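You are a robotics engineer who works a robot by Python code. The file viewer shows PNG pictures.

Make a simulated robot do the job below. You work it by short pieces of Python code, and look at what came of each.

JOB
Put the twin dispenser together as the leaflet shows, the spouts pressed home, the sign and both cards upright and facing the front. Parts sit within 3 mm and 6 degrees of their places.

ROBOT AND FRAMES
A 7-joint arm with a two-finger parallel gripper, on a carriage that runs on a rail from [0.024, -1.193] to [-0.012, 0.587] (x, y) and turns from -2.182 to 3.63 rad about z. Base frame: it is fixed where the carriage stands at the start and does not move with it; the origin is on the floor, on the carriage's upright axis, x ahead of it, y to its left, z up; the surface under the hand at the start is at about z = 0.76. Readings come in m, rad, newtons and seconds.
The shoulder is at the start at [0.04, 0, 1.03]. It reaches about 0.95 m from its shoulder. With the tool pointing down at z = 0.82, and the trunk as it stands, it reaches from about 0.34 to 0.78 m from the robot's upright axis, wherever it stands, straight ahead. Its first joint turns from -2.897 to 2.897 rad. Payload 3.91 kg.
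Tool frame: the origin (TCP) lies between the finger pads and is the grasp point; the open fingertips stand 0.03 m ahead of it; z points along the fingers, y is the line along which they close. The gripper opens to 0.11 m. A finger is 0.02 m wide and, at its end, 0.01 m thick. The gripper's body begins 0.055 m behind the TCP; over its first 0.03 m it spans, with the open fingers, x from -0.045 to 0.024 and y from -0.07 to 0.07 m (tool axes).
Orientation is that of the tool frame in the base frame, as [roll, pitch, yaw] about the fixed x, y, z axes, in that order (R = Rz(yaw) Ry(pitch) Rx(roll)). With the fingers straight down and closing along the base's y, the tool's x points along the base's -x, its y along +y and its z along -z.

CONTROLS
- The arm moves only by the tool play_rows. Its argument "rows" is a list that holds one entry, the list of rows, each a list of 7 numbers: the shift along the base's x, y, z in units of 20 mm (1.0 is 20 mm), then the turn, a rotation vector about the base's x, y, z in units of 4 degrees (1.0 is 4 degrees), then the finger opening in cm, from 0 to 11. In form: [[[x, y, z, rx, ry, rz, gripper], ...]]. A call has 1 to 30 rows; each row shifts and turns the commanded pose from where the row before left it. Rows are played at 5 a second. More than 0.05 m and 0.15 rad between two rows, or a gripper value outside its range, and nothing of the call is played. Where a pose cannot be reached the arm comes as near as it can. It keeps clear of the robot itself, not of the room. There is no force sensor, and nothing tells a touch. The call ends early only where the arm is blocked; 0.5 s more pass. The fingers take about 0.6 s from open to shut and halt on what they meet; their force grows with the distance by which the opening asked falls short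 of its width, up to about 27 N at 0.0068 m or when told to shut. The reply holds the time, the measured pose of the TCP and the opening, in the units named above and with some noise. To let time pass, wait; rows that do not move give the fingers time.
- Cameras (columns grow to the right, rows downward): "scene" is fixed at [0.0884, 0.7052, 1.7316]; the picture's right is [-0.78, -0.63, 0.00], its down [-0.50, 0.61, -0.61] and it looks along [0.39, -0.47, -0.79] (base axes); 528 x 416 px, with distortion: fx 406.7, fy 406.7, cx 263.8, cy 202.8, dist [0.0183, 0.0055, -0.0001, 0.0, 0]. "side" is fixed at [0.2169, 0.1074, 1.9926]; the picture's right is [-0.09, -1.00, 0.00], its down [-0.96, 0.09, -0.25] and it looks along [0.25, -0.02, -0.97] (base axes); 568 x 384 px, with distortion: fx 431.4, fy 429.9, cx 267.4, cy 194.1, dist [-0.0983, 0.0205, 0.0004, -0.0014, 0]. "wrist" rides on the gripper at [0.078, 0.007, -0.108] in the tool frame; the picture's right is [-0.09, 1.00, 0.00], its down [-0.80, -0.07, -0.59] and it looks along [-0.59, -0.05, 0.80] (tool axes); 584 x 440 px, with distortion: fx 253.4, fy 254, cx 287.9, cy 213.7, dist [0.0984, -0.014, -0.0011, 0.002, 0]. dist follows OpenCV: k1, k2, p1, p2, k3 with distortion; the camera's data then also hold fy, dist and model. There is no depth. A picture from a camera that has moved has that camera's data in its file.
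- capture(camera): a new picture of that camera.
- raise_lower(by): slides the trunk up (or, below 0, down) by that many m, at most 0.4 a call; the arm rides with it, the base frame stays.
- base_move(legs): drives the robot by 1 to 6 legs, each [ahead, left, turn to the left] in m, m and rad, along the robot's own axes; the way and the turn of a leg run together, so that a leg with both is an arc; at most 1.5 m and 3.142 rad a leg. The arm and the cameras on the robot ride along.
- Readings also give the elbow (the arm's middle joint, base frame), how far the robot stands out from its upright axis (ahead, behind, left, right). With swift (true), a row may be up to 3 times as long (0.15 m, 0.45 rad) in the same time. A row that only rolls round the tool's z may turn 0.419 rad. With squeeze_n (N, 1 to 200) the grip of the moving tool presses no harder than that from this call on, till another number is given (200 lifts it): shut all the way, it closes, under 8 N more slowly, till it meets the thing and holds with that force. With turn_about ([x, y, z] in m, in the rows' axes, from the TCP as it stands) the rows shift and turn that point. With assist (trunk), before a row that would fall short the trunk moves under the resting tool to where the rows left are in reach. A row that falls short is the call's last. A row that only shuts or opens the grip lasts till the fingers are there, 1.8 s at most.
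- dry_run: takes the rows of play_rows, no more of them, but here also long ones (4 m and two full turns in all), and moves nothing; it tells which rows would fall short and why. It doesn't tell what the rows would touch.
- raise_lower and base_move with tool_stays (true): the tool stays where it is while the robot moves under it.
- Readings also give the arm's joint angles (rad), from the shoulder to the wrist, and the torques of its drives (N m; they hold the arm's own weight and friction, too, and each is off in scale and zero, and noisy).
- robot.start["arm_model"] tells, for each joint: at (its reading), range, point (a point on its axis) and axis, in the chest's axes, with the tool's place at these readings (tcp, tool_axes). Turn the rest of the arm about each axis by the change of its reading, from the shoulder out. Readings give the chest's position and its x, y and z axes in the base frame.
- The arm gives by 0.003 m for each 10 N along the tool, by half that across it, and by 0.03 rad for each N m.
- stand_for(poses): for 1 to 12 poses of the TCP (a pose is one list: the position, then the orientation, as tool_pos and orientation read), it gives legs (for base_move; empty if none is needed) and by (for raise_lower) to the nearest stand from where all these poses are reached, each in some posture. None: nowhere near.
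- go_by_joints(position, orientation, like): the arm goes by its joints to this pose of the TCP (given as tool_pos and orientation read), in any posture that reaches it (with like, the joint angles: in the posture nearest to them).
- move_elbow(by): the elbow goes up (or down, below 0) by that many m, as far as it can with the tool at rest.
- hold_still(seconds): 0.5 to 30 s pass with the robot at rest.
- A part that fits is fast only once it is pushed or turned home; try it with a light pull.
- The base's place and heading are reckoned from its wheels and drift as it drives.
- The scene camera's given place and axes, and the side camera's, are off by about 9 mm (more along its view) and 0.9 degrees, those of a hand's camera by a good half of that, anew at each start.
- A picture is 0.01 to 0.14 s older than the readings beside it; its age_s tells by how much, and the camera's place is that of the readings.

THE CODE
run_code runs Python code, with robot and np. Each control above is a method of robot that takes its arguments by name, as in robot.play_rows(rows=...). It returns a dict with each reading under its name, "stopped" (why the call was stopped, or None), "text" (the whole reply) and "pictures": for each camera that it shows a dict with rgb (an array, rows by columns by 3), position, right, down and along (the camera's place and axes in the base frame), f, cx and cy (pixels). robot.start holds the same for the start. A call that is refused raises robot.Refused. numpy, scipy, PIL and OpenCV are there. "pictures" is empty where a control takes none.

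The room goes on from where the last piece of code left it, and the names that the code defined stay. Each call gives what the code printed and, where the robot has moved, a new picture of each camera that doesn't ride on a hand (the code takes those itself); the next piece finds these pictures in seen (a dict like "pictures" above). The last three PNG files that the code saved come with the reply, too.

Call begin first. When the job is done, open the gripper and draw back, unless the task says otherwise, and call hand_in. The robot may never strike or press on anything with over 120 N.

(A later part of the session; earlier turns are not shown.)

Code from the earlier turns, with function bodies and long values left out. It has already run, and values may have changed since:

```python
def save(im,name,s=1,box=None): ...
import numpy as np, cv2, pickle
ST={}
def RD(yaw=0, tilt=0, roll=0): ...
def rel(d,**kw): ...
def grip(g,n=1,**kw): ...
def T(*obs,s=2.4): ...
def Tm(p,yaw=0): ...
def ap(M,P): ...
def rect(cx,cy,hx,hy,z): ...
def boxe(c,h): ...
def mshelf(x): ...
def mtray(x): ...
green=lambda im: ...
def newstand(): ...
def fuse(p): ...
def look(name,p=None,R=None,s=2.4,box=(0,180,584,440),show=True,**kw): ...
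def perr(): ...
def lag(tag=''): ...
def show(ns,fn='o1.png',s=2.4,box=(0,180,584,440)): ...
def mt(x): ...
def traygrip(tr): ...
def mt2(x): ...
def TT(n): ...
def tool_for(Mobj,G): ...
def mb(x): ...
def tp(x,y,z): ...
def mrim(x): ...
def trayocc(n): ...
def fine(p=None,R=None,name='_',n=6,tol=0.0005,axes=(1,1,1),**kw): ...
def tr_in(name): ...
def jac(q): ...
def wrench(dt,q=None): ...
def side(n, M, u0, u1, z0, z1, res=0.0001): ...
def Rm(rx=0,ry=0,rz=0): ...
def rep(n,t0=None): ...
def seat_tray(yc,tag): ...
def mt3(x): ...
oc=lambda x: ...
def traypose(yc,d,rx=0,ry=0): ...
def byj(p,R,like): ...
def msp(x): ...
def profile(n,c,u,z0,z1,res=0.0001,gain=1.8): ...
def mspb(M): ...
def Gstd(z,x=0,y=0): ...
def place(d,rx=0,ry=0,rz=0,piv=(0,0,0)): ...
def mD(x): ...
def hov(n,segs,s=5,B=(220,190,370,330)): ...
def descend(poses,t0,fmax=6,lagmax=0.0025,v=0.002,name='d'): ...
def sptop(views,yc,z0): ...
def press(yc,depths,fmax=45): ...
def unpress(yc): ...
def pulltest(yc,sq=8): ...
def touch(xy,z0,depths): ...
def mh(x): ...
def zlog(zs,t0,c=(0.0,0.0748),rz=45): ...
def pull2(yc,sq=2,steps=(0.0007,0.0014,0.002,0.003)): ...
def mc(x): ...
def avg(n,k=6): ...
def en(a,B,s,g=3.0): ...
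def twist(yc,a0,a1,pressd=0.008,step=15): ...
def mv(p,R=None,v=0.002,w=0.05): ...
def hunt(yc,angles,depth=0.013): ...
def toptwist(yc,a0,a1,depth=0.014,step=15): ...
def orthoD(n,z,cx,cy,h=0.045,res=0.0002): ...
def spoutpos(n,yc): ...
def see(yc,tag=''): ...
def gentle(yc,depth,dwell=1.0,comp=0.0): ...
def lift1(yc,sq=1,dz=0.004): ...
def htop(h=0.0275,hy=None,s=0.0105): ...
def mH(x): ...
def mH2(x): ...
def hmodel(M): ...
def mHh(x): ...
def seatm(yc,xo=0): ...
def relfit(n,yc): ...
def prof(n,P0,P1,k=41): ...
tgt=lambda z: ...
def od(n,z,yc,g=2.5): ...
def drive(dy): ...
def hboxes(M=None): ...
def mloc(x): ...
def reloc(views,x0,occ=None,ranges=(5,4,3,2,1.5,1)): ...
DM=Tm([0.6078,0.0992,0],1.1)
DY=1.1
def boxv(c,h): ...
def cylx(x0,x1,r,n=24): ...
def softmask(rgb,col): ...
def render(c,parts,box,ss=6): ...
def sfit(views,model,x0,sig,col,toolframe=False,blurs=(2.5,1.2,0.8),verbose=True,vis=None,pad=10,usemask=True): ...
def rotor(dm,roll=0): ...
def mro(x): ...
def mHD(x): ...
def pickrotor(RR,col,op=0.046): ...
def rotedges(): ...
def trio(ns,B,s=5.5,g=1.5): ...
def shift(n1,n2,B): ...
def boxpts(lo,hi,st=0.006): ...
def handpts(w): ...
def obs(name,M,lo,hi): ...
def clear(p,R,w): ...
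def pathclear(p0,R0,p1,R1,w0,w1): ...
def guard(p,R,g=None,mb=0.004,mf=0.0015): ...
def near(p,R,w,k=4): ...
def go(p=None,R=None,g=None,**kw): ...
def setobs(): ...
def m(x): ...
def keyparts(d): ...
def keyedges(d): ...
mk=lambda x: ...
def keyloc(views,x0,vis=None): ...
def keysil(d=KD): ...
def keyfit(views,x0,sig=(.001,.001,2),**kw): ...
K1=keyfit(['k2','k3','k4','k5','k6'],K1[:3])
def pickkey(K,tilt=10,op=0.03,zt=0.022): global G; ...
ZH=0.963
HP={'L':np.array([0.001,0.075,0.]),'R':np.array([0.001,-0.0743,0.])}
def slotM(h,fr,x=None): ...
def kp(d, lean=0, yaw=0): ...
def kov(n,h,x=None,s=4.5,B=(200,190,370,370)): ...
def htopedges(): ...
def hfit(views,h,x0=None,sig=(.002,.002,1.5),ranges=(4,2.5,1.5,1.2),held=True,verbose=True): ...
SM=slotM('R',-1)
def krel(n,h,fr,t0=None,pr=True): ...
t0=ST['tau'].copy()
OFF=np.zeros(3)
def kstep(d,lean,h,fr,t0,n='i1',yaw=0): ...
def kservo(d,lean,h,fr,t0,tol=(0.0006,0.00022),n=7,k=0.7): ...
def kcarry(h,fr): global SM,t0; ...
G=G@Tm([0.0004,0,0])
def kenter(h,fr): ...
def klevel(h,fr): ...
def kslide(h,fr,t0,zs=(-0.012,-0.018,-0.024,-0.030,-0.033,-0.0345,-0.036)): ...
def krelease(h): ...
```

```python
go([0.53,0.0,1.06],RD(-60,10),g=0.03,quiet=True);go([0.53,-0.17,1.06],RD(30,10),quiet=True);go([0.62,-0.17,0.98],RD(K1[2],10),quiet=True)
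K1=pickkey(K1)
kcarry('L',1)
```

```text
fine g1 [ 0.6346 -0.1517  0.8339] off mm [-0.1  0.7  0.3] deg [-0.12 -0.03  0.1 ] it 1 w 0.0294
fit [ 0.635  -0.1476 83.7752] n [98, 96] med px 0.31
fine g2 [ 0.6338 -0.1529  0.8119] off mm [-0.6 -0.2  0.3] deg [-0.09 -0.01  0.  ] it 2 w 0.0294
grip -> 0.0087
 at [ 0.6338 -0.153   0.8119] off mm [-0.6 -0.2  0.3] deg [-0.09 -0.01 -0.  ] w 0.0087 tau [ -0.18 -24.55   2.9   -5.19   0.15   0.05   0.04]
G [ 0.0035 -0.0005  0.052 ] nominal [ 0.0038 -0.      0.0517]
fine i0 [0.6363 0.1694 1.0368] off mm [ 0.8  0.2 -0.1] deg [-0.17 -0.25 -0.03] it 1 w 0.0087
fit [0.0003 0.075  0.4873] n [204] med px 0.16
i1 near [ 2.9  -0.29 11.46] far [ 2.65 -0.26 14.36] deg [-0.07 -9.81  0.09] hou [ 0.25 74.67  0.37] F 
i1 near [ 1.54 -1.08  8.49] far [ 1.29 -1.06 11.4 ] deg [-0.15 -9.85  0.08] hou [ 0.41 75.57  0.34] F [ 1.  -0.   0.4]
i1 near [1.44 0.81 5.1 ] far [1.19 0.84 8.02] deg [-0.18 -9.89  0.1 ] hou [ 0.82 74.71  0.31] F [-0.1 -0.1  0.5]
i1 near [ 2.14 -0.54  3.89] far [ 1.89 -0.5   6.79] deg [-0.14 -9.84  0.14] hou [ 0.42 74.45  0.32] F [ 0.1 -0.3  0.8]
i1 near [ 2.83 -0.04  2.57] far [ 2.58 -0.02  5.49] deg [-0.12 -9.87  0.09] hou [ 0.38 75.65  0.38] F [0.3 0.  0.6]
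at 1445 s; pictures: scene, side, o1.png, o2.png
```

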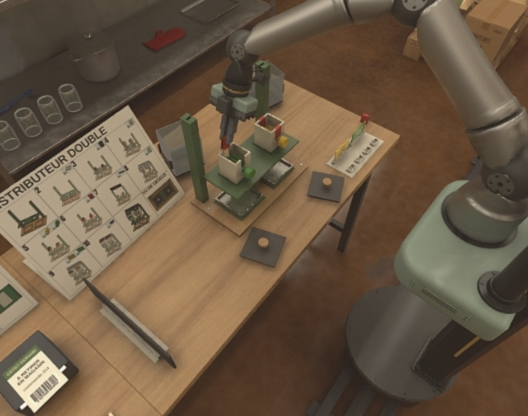

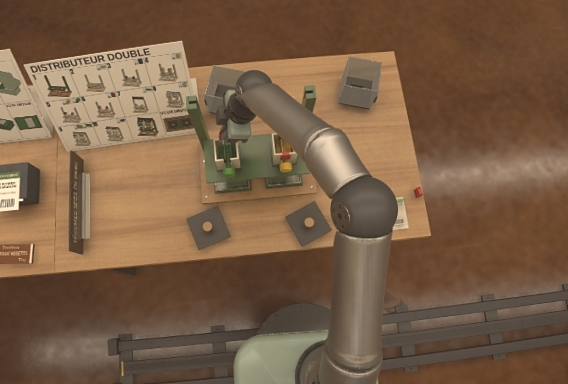

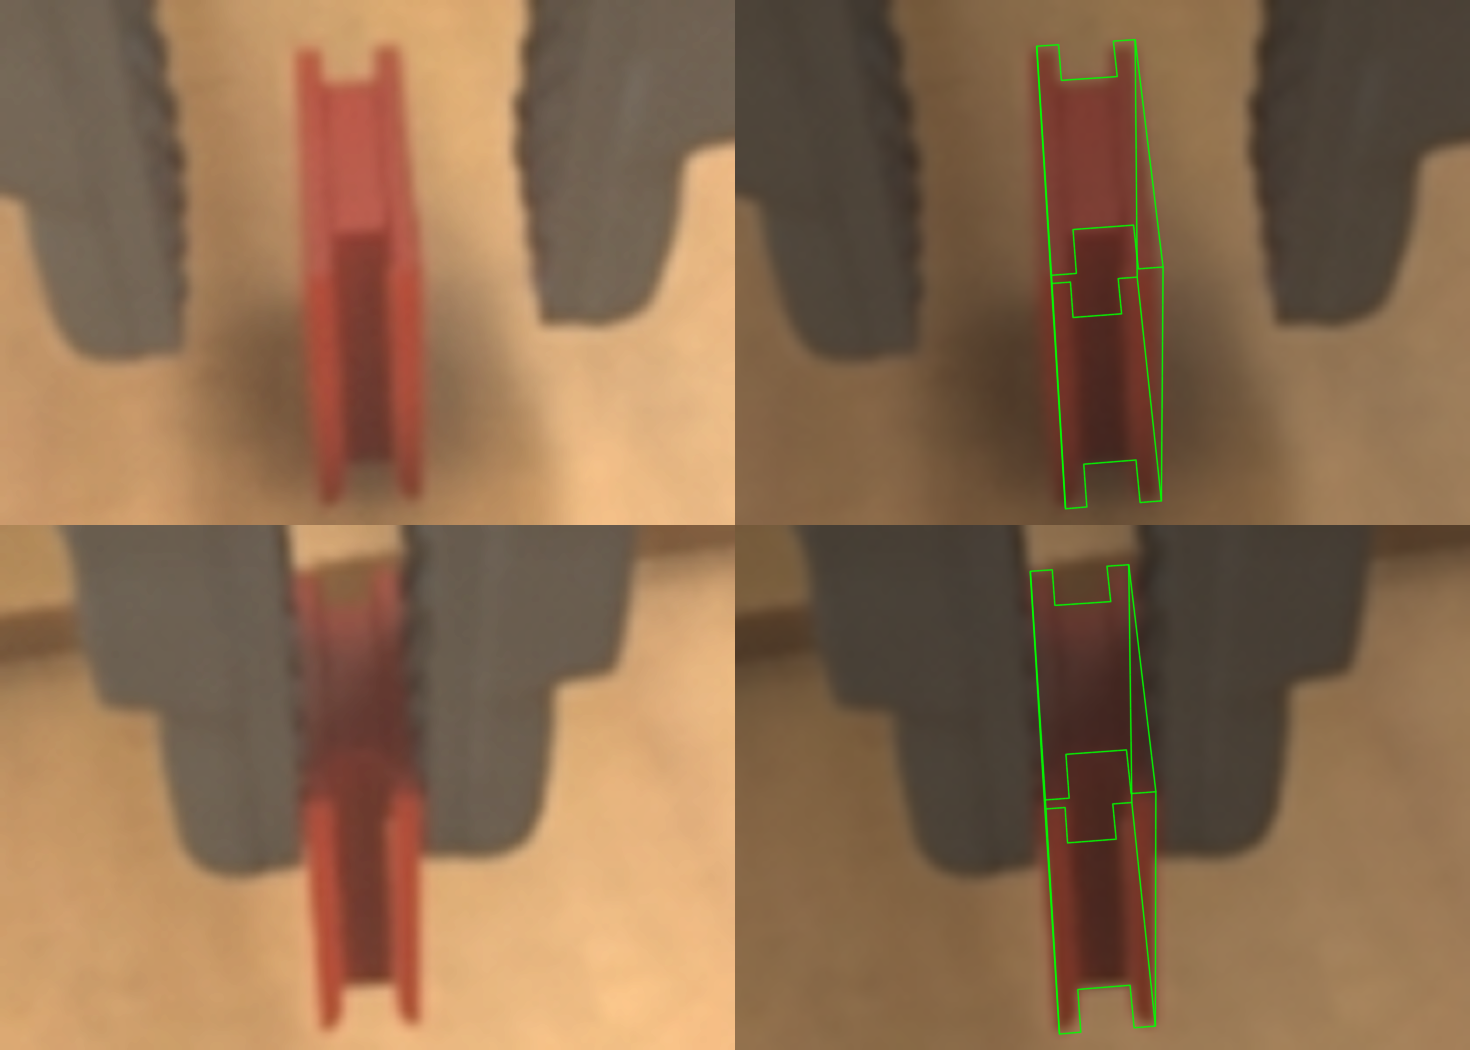

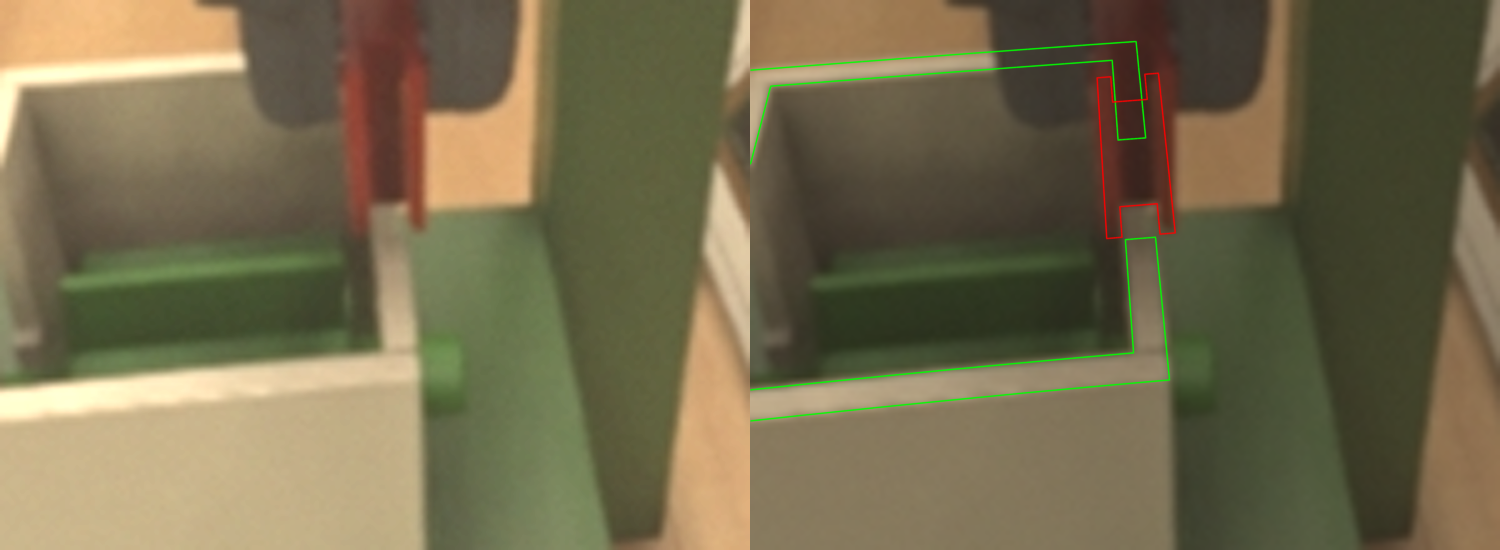

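```python
G=G@Tm([0.0002,0,0])
def kinsert(h,fr):
    if kenter(h,fr) is False: return False
    c=krel('i2',h,fr,pr=False)[0]
    if wrench(ST['tau']-t0)[2]>2.5 or abs(c[1])>0.0007: print('check entry');return False
    if not klevel(h,fr): return False
    c,x=kslide(h,fr,t0)
    save(kov('i4',h,None,4,(200,200,390,330)),'o1.png');return True
print(kinsert('L',1))
```

```text
i2 near [ 2.14  0.26 -1.61] far [1.89 0.3  1.3 ] deg [-0.17 -9.85  0.13] hou [ 0.59 74.8   0.31] F [-0.2 -0.4  0.6]
(array([0., 0.]), 0.996) [-0.0002  0.0007  0.0004]
i4 near [ 1.12  0.27 -3.01] far [ 0.87  0.3  -0.11] deg [-0.16 -9.81  0.08] hou [ 0.34 74.42  0.37] F [ 0.2 -0.2  0.2]
i4 near [-0.1   0.05 -2.16] far [-0.36  0.33  0.75] deg [-0.22 -9.85  0.95] hou [ 0.43 75.15 -0.47] F [0.5 0.7 1. ]
i4 near [ 0.36 -0.47 -2.22] far [ 0.23 -0.13 -0.15] deg [-0.05 -6.99  1.14] hou [ 0.38 74.5  -0.62] F [-0.3 -0.  -0.1]
i4 near [ 0.85  0.44 -1.79] far [ 0.81  0.61 -0.6 ] deg [-0.21 -4.04  0.58] hou [ 0.51 75.17 -0.2 ] F [2.6 0.9 0.4]
i4 near [ 0.36  0.24 -2.5 ] far [ 0.35  0.41 -2.04] deg [ 0.14 -1.56  0.57] hou [ 0.13 75.31 -0.14] F [-1.4  0.3  0.8]
i4 near [-0.07  0.17 -4.3 ] far [-0.07  0.32 -4.26] deg [ 0.15 -0.12  0.51] hou [-0.01 75.59 -0.03] F [1.7 1.1 0. ]
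i4 near [ 0.5   0.12 -7.8 ] far [ 0.5   0.25 -7.77] deg [ 0.23 -0.1   0.42] hou [-0.83 75.33  0.06] F [ 1.2  0.7 -0.1]
i4 near [  0.46  -0.05 -11.43] far [  0.46   0.09 -11.4 ] deg [ 0.26 -0.08  0.49] hou [-0.33 76.07  0.01] F [ 0.6  0.1 -0.2]
i4 near [ -0.29  -0.56 -17.44] far [ -0.29  -0.41 -17.44] deg [ 0.3  -0.02  0.5 ] hou [-0.16 74.91 -0.04] F [ 1.9  1.3 -0.6]
i4 near [ -0.03  -0.36 -24.03] far [ -0.03  -0.22 -24.  ] deg [ 0.28 -0.1   0.49] hou [ 0.65 75.52 -0.03] F [ 1.6  0.8 -0.6]
i4 near [ -0.17   0.03 -30.81] far [ -0.17   0.21 -30.78] deg [ 0.32 -0.1   0.6 ] hou [ 0.05 75.09 -0.12] F [ 1.7  1.2 -0.6]
i4 near [ -0.14   0.01 -32.88] far [ -0.14   0.19 -32.87] deg [ 0.26 -0.05  0.61] hou [ 0.09 74.69 -0.17] F [ 1.7  1.1 -0.7]
i4 near [ -0.13   0.   -34.49] far [ -0.13   0.18 -34.46] deg [ 0.3  -0.11  0.61] hou [ 0.17 75.39 -0.14] F [2.9 1.6 0.5]
i4 near [ -0.15  -0.02 -34.52] far [ -0.15   0.15 -34.48] deg [ 0.25 -0.12  0.6 ] hou [ 0.21 75.32 -0.13] F [0.7 0.7 3.8]
contact
True
at 1463 s; pictures: scene, side, o2.png, o1.png
```

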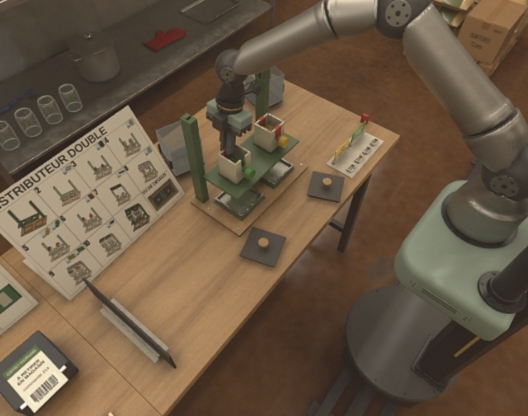

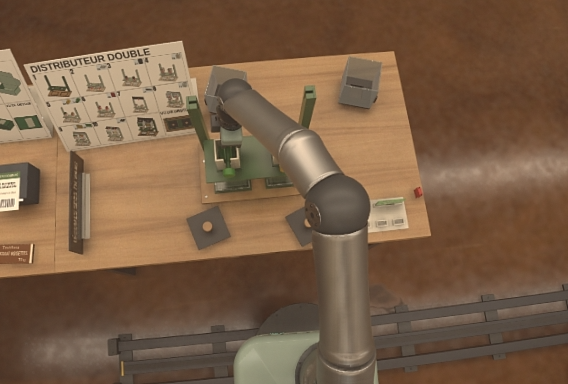

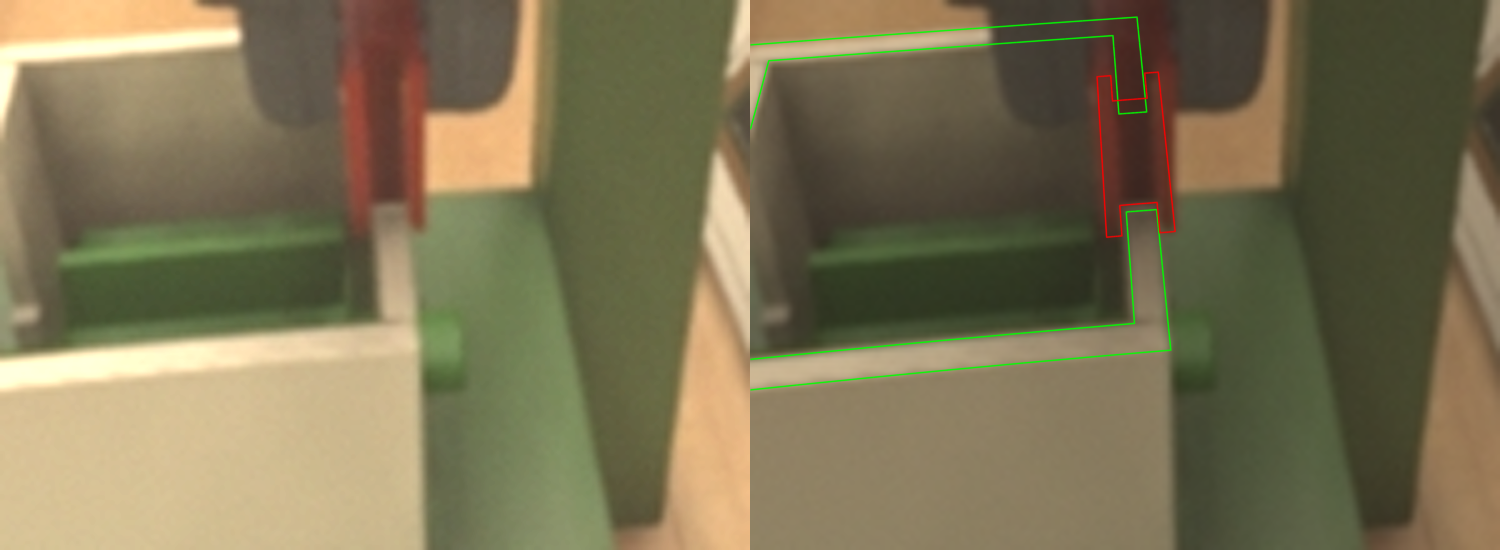

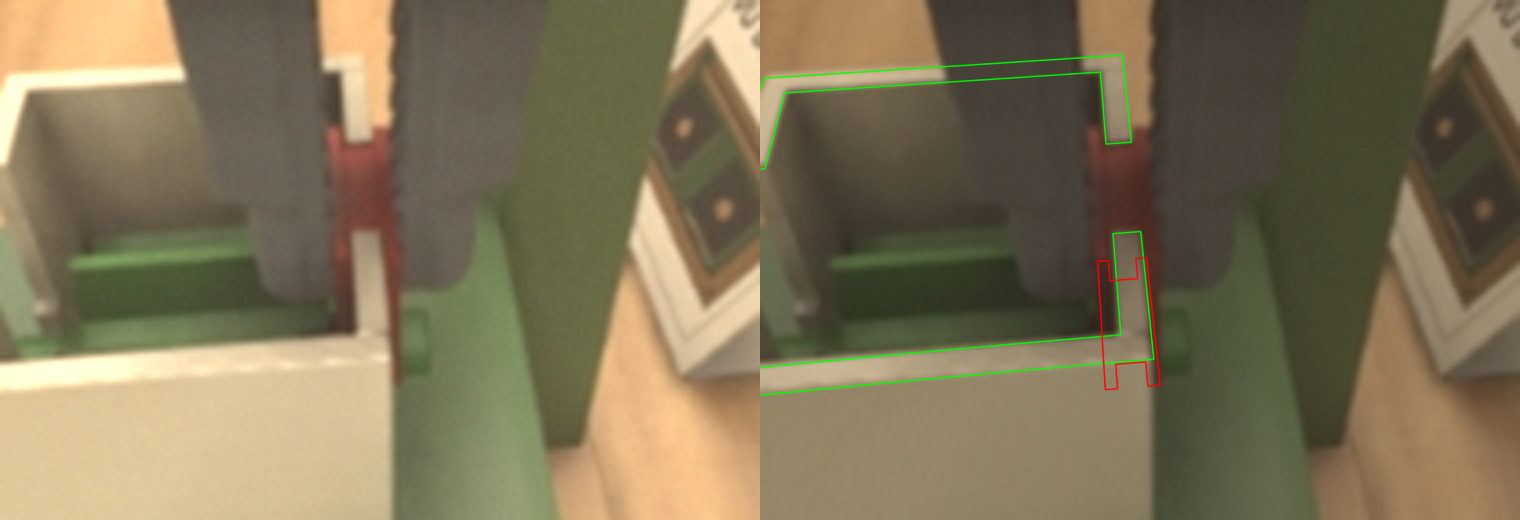

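```python
krelease('L')
go([0.53,0.1,1.06],RD(70,10),g=0.03,quiet=True);go([0.52,-0.30,1.02],RD(15,10),quiet=True)
look('k1',[0.50,-0.365,0.90],RD(15,10),show=False,g=0.06);look('k2',[0.51,-0.345,0.88],RD(-15,10),show=False)
show(['k1','k2'],'o1.png')
```

```text
grip -> 0.0198
fit [-0.0002  0.0746 -0.202 ] n [252] med px 0.16
at 1475 s; pictures: scene, side, o2.png, o1.png
```

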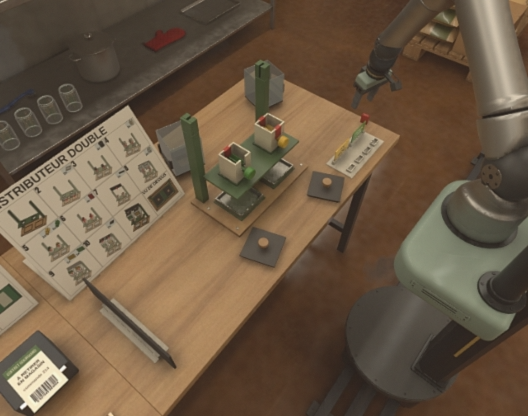

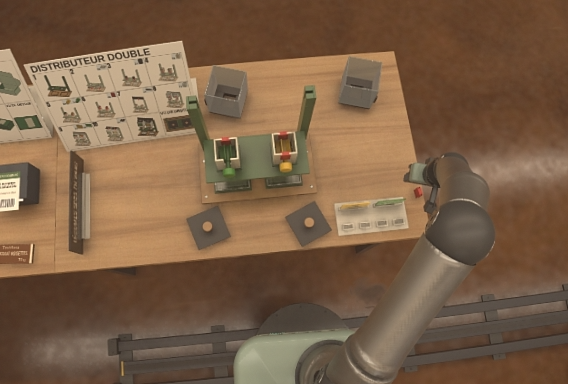

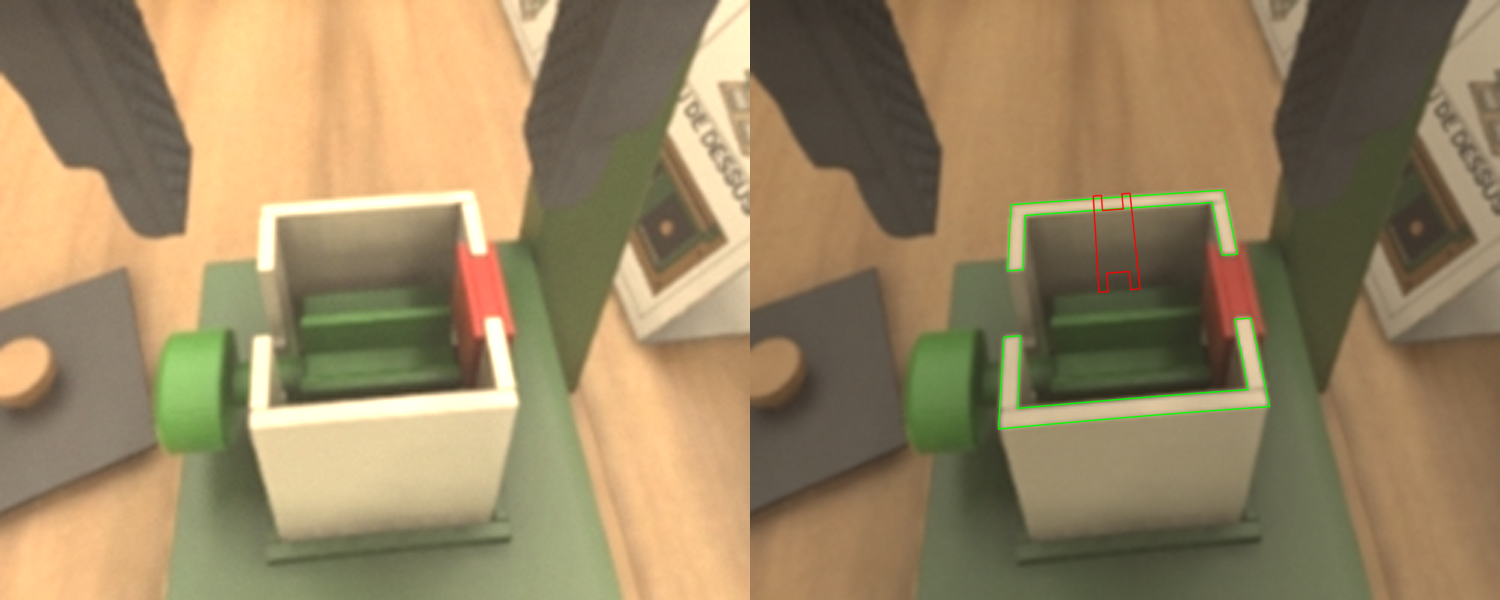

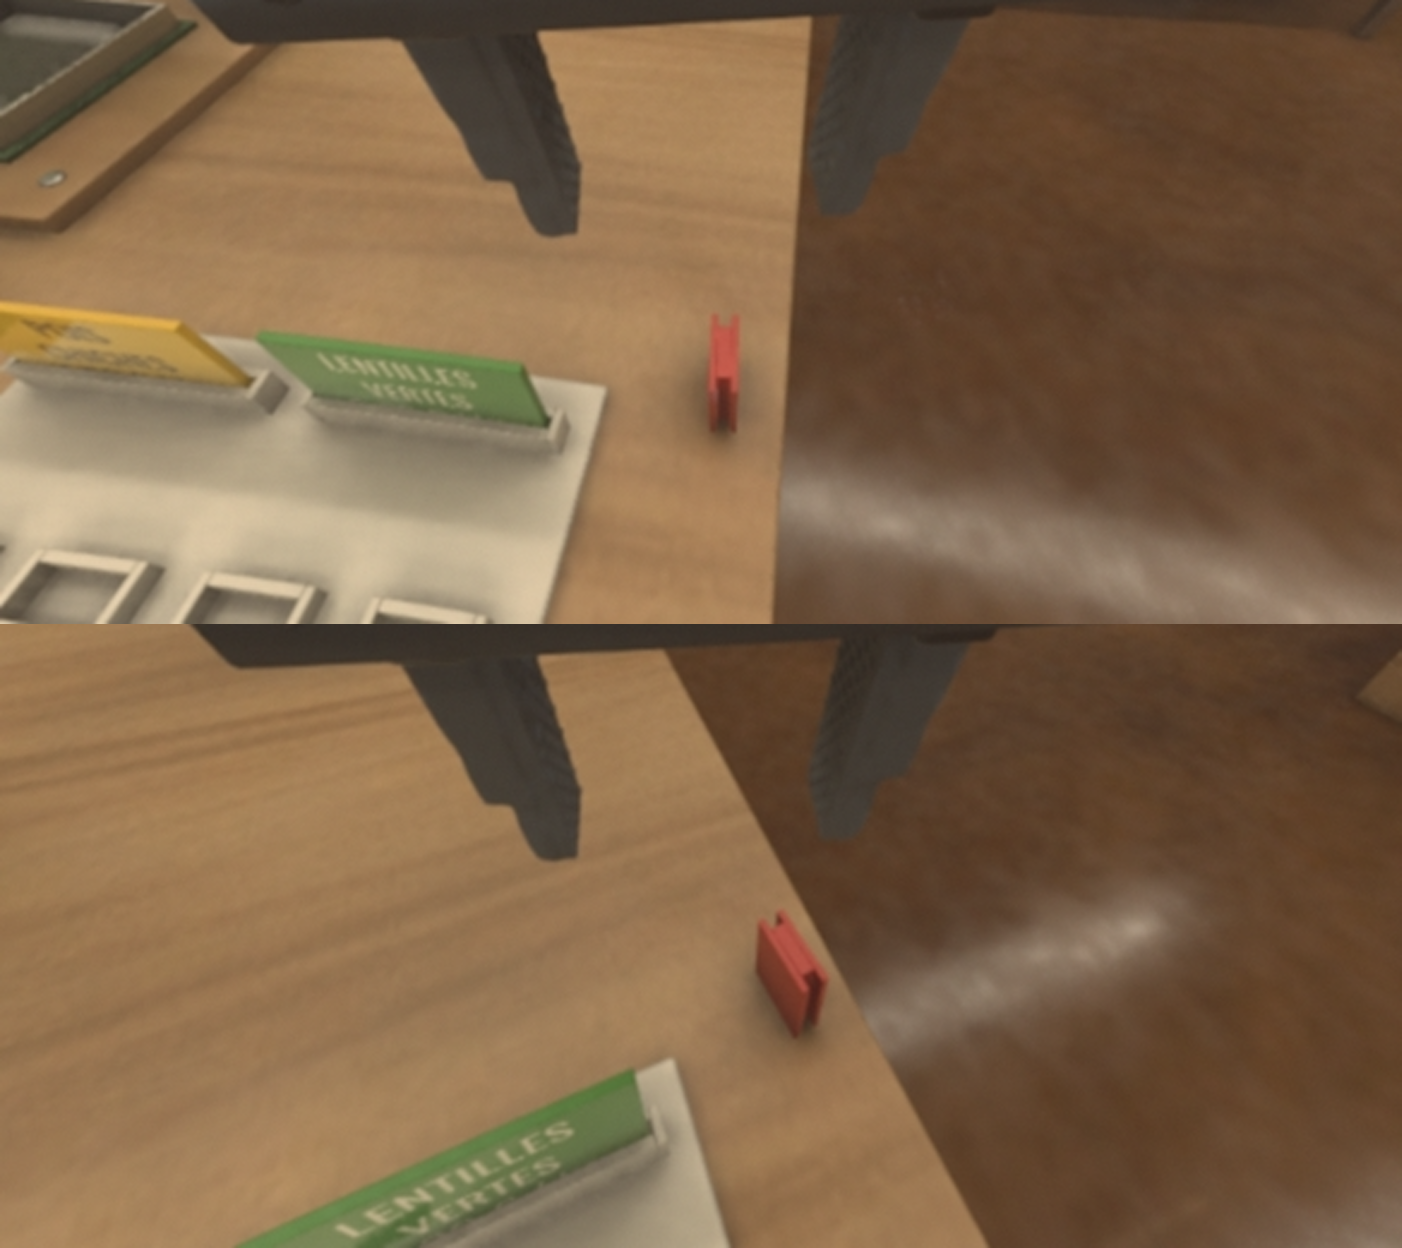

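```python
c4=T(('k1',724,351),('k2',793,950-624))
K4=keyloc(['k1','k2'],[c4[0],c4[1],12]);K4=keyfit(['k1','k2'],K4)
K4=pickkey(K4)
kcarry('L',-1)
```

```text
[ 0.4976 -0.3705  0.794 ] [(0.1, -0.3), (0.1, 0.3)]
sfit [ 0.4982 -0.3704  6.204 ] views 2 rms 0.134
fit [ 0.4981 -0.3702  7.2539] n [102, 80] med px 0.41
fine g1 [ 0.4932 -0.3699  0.8332] off mm [ 0.2  1.  -0.3] deg [ 0.11  0.09 -0.1 ] it 1 w 0.0302
fit [ 0.4971 -0.3699  8.2397] n [100, 97] med px 0.29
fine g2 [ 0.4929 -0.3707  0.8116] off mm [ 1.  -0.1  0. ] deg [ 0.11  0.13 -0.12] it 2 w 0.0302
grip -> 0.009
 at [ 0.4927 -0.3706  0.8116] off mm [0.8 0.1 0. ] deg [ 0.12  0.13 -0.12] w 0.0086 tau [ -0.12 -22.53   0.78  -4.67   0.08  -0.05   0.06]
G [ 0.0045 -0.0001  0.0515] nominal [ 0.0038 -0.      0.0517]
fine i0 [0.5789 0.1697 1.0381] off mm [0.7 0.8 1.5] deg [-0.07  0.22  0.09] it 1 w 0.0086
fit [ 0.0004  0.076  -0.1812] n [193] med px 0.1
i1 near [ 2.81 -1.55 13.26] far [ 2.56 -1.57 16.21] deg [  0.01 -10.    -0.05] hou [ 0.49 75.52 -0.1 ] F 
i1 near [ 2.79 -0.59 10.44] far [ 2.53 -0.6  13.4 ] deg [  0.01 -10.02  -0.05] hou [ 0.32 75.59 -0.05] F [0.9 0.7 0.1]
i1 near [3.26 0.28 7.  ] far [3.01 0.26 9.95] deg [ 0.04 -9.99 -0.04] hou [-0.24 74.64 -0.1 ] F [0.4 0.2 0.9]
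i1 near [ 2.01 -0.14  5.52] far [ 1.75 -0.14  8.46] deg [ 0.06 -9.97  0.02] hou [-0.13 75.43 -0.11] F [1.6 0.7 0.3]
i1 near [ 1.55 -0.89  4.06] far [ 1.29 -0.9   7.01] deg [ 0.01 -9.98 -0.01] hou [-0.09 74.99 -0.13] F [ 2.3  0.7 -0.2]
at 1507 s; pictures: scene, side, o1.png, o2.png
```

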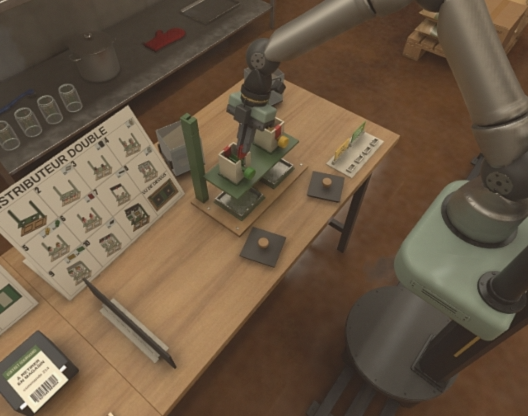

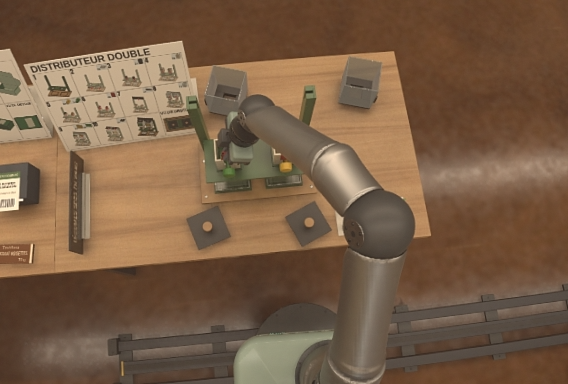

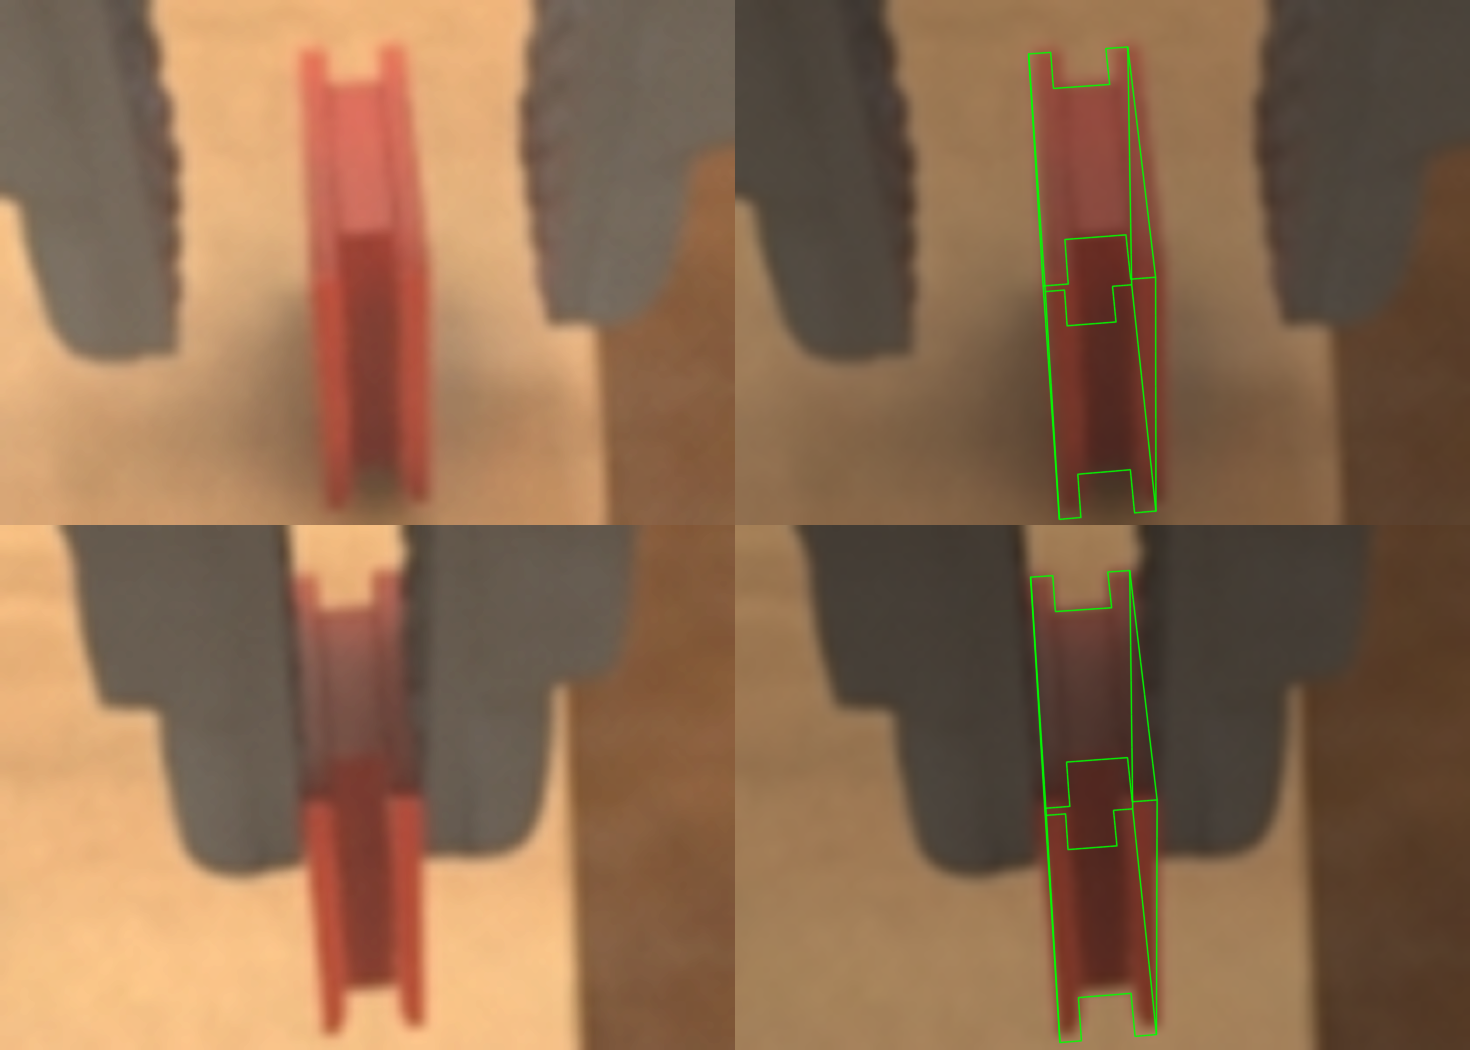

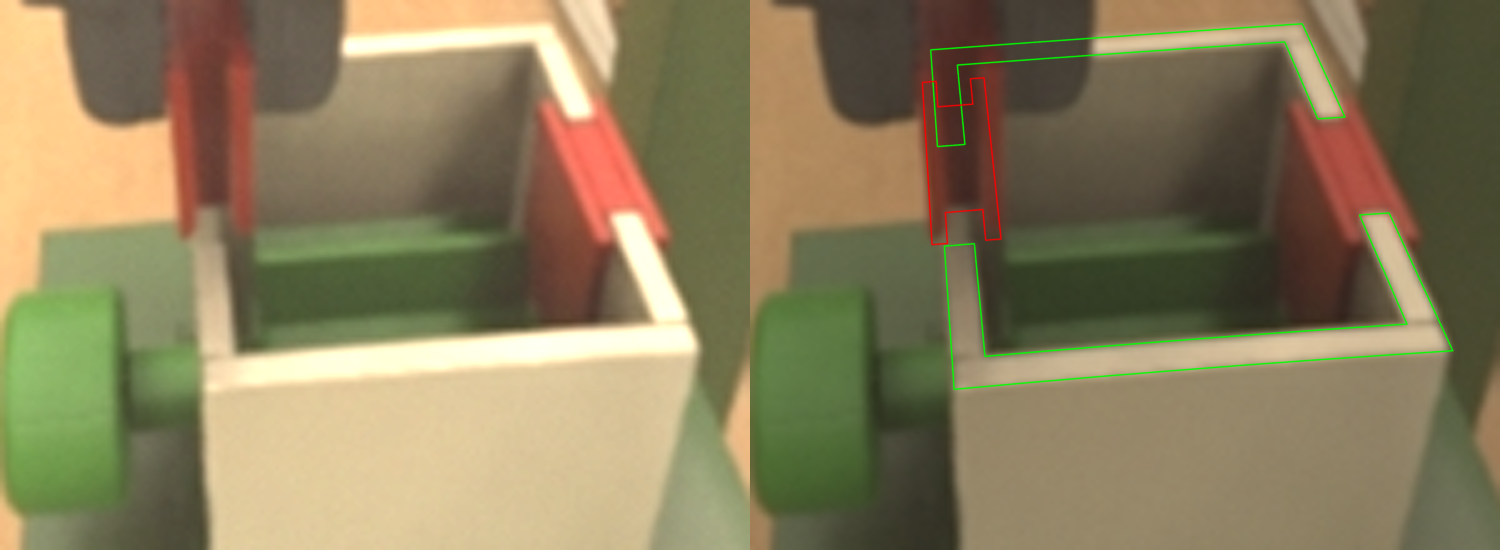

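```python
G=G@Tm([0.0007,0,0]);HP['L']=np.array([0.0001,0.0752,-0.12]);OFF[2]-=0.0005
print(kinsert('L',-1))
```

```text
i1 near [ 1.53 -0.07  3.27] far [ 1.28 -0.06  6.22] deg [ -0.01 -10.     0.02] hou [-0.19 75.13 -0.22] F [1.4 0.3 0.2]
i2 near [ 1.72 -0.27 -0.89] far [ 1.46 -0.3   2.07] deg [  0.02 -10.01  -0.09] hou [-0.09 74.65  0.01] F [ 2.9  0.9 -0.3]
(array([0., 0.]), 0.995) [-0.0017  0.0015 -0.0012]
i4 near [ 0.66 -0.03 -2.71] far [ 0.41 -0.17  0.24] deg [ 0.02 -9.98 -0.45] hou [ 0.19 74.96  0.37] F [ 1.4  0.6 -0.2]
i4 near [ 0.65 -0.04 -2.66] far [ 0.39 -0.17  0.29] deg [ 0.02 -9.98 -0.46] hou [ 0.06 75.54  0.39] F [2.1 0.7 0.1]
i4 near [ 0.52  0.1  -3.28] far [ 0.38  0.03 -1.17] deg [-0.02 -7.16 -0.26] hou [ 0.65 74.17  0.15] F [1.3 1.6 0.7]
i4 near [ 0.32  0.18 -2.32] far [ 0.28  0.1  -1.12] deg [-0.24 -4.02 -0.27] hou [ 0.38 74.12  0.16] F [ 1.6  1.9 -0. ]
i4 near [-0.   -0.19 -2.84] far [-0.01 -0.26 -2.39] deg [ 0.16 -1.52 -0.23] hou [ 0.15 73.85  0.11] F [ 2.9  2.6 -0.3]
i4 near [-0.08  0.07 -4.73] far [-0.08 -0.02 -4.71] deg [-0.01 -0.04 -0.29] hou [ 1.15 75.14  0.15] F [ 2.   2.4 -0.4]
i4 near [ 0.23 -0.04 -8.  ] far [ 0.23 -0.14 -7.98] deg [ 0.04 -0.08 -0.35] hou [ 0.88 74.49  0.21] F [ 1.9  1.9 -0.6]
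i4 near [  0.08   0.04 -11.21] far [  0.08  -0.04 -11.18] deg [ 0.01 -0.1  -0.27] hou [ 0.5  74.19  0.16] F [ 1.2  2.1 -0.4]
i4 near [  0.32   0.22 -19.23] far [  0.32   0.14 -19.24] deg [ 0.01  0.03 -0.27] hou [ 0.07 74.58  0.11] F [ 2.7  1.5 -1.6]
i4 near [  0.23   0.31 -24.6 ] far [  0.23   0.29 -24.58] deg [ 0.02 -0.08 -0.08] hou [ 0.11 73.53 -0.07] F [ 1.8  2.5 -1.3]
i4 near [  0.85   0.17 -31.17] far [  0.85   0.07 -31.16] deg [-0.03 -0.01 -0.35] hou [-0.4  74.52  0.19] F [ 3.7  1.4 -0.7]
i4 near [  1.11   0.13 -33.44] far [  1.11   0.07 -33.46] deg [-0.02  0.07 -0.21] hou [-0.41 74.2   0.05] F [ 4.1  2.2 -0.8]
i4 near [  0.94   0.13 -35.06] far [  0.94  -0.01 -35.07] deg [-0.05  0.02 -0.5 ] hou [-1.06 75.58  0.36] F [ 4.7  0.9 -1. ]
i4 near [  1.02   0.19 -35.48] far [  1.02   0.14 -35.48] deg [-0.17 -0.01 -0.18] hou [-0.12 75.43  0.01] F [4.1 1.4 2.5]
True
at 1526 s; pictures: scene, side, o2.png, o1.png
```

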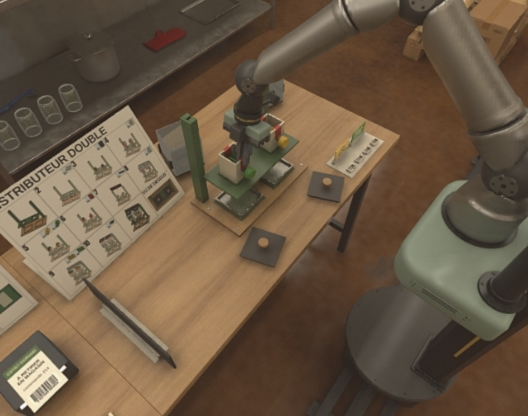

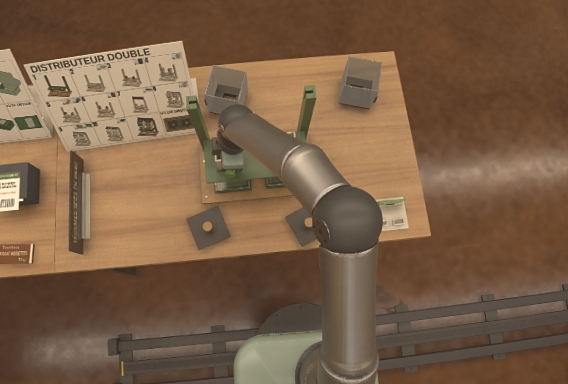

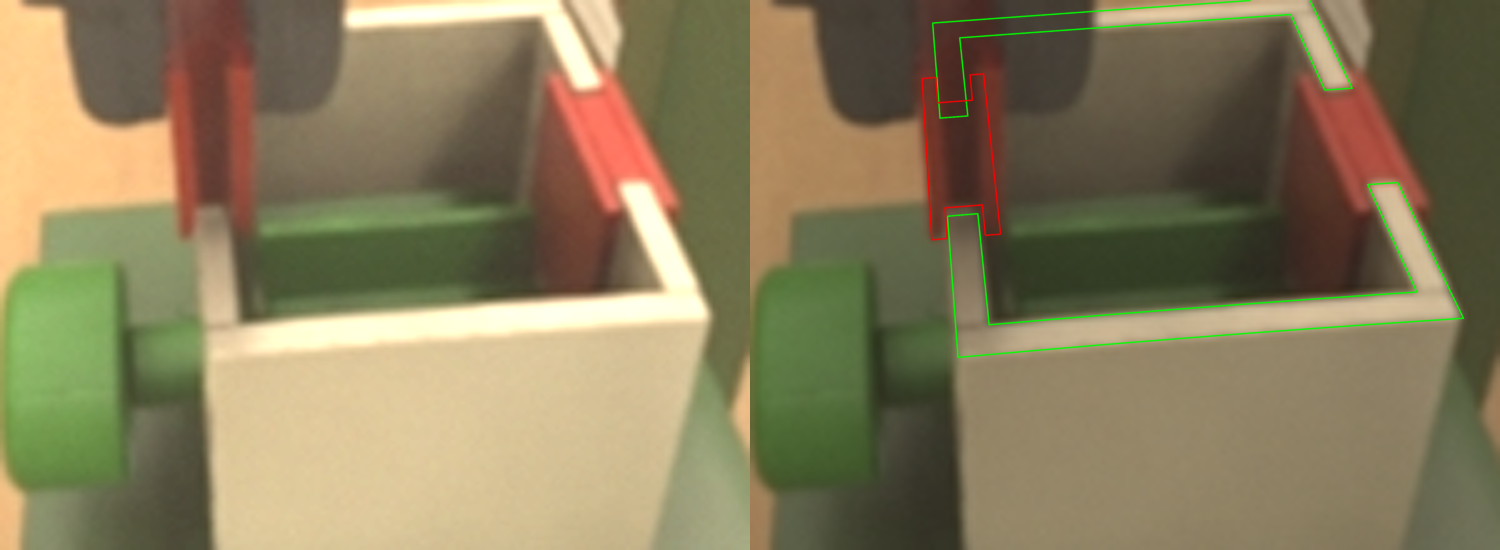

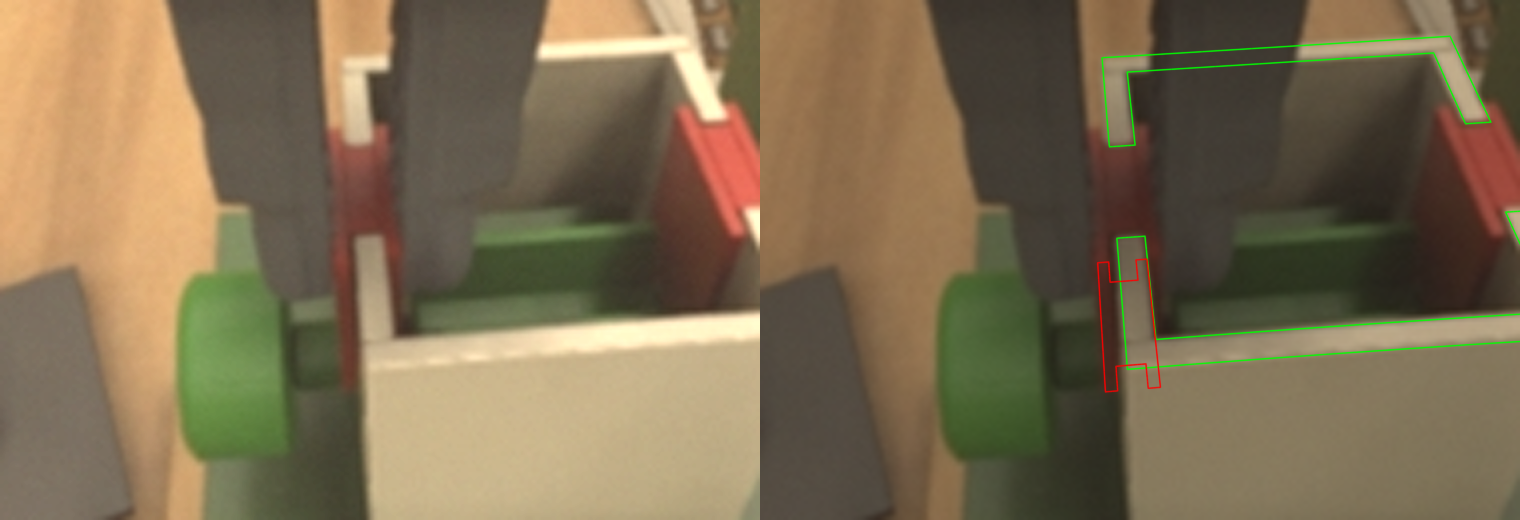

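```python
grip(0.02,2);rel([0,0,0.03],v=0.01,quiet=True)
look('jL',ap(DM,[0.0,0.085,1.03]),RD(DY+90,0),show=False,g=0.06);avg('jL',3);HP['L']=hfit(['jL'],'L',held=False)
look('jR',ap(DM,[0.0,-0.03,1.03]),RD(DY+90,0),show=False);avg('jR',3)
go(ap(DM,[-0.05,0,1.05]),RD(DY+60,0),quiet=True);go(ap(DM,[-0.05,0,1.05]),RD(DY-60,0),quiet=True)
look('jR',ap(DM,[0.0,-0.085,1.03]),RD(DY-90,0),show=False);avg('jR',3);HP['R']=hfit(['jR'],'R',held=False)
def rotov(n,h):
    x=HP[h];Mr=DM@Tm([x[0],x[1],0.9205],x[2])
    return hov(n,[[ap(DM@Tm([x[0],x[1],ZH],x[2]),q) for q in htopedges()],[ap(Mr,s) for s in rotedges()]+[ap(Mr@Rm(90),rect(0,0,0.0205,0.022,0))]],3.8,(200,220,400,370))
save(np.vstack([rotov('jL','L'),rotov('jR','R')]),'o1.png')
go(ap(DM,[-0.05,-0.03,1.06]),RD(DY-60,0),quiet=True);go(ap(DM,[-0.03,0,1.17]),RD(DY,0),quiet=True,g=0.1)
look('p1',ap(DM,[0.08,0,1.16]),RD(DY,0),show=False);avg('p1',3)
look('p2',ap(DM,[0.12,-0.09,1.16]),RD(DY,0),show=False);avg('p2',3)
show(['p1','p2'],'o2.png')
```

```text
grip -> 0.0195
Traceback (most recent call last):
  File "code132", line 2, in <module>
    look('jL',ap(DM,[0.0,0.085,1.03]),RD(DY+90,0),show=False,g=0.06);avg('jL',3);HP['L']=hfit(['jL'],'L',held=False)
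    ~~~~^^^^^^^^^^^^^^^^^^^^^^^^^^^^^^^^^^^^^^^^^^^^^^^^^^^^^^^^^^^^
Halt: guard (mm): {'b:postL': np.float64(2.0)}
at 1528 s; pictures: scene, side
```

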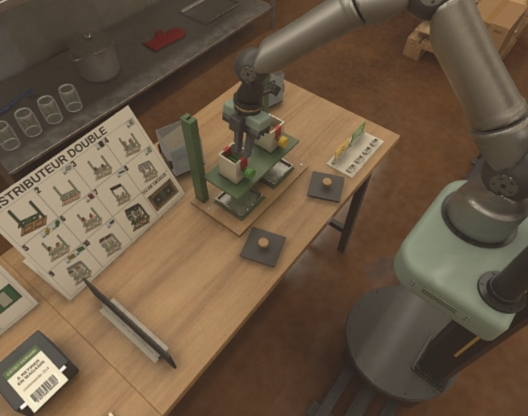

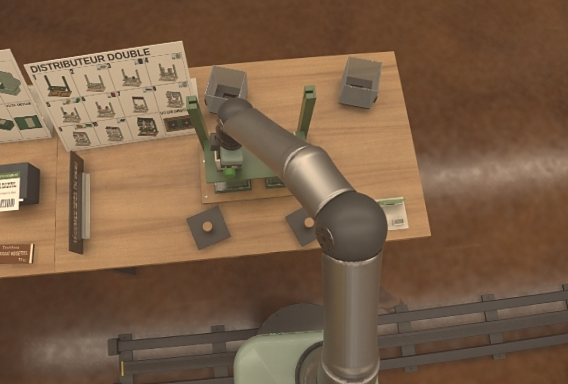

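```python
look('jL',ap(DM,[-0.015,0.085,1.03]),RD(DY+90,0),show=False,g=0.07);avg('jL',3);HP['L']=hfit(['jL'],'L',held=False)
go(ap(DM,[-0.06,0,1.05]),RD(DY+60,0),quiet=True);go(ap(DM,[-0.06,0,1.05]),RD(DY-60,0),quiet=True)
look('jR',ap(DM,[-0.015,-0.085,1.03]),RD(DY-90,0),show=False);avg('jR',3);HP['R']=hfit(['jR'],'R',held=False)
def rotov(n,h,B):
    x=HP[h];Mr=DM@Tm([x[0],x[1],0.9205],x[2])
    return hov(n,[[ap(DM@Tm([x[0],x[1],ZH],x[2]),q) for q in htopedges()],[ap(Mr,s) for s in rotedges()]+[ap(Mr@Rm(90),rect(0,0,0.0205,0.022,0))]],3.8,B)
save(np.vstack([rotov('jL','L',(200,230,400,380)),rotov('jR','R',(190,230,390,380))]),'o1.png')
go(ap(DM,[-0.06,-0.03,1.06]),RD(DY-60,0),quiet=True);go(ap(DM,[-0.04,0,1.17]),RD(DY,0),quiet=True,g=0.1)
look('p1',ap(DM,[0.08,0,1.16]),RD(DY,0),show=False);avg('p1',3)
look('p2',ap(DM,[0.11,-0.10,1.16]),RD(DY,0),show=False);avg('p2',3)
show(['p1','p2'],'o2.png')
```

```text
fit [-0.0003  0.0753  0.0115] n [250] med px 0.17
fit [ 0.0015 -0.0741  0.0708] n [239] med px 0.18
at 1544 s; pictures: scene, side, o1.png, o2.png
```

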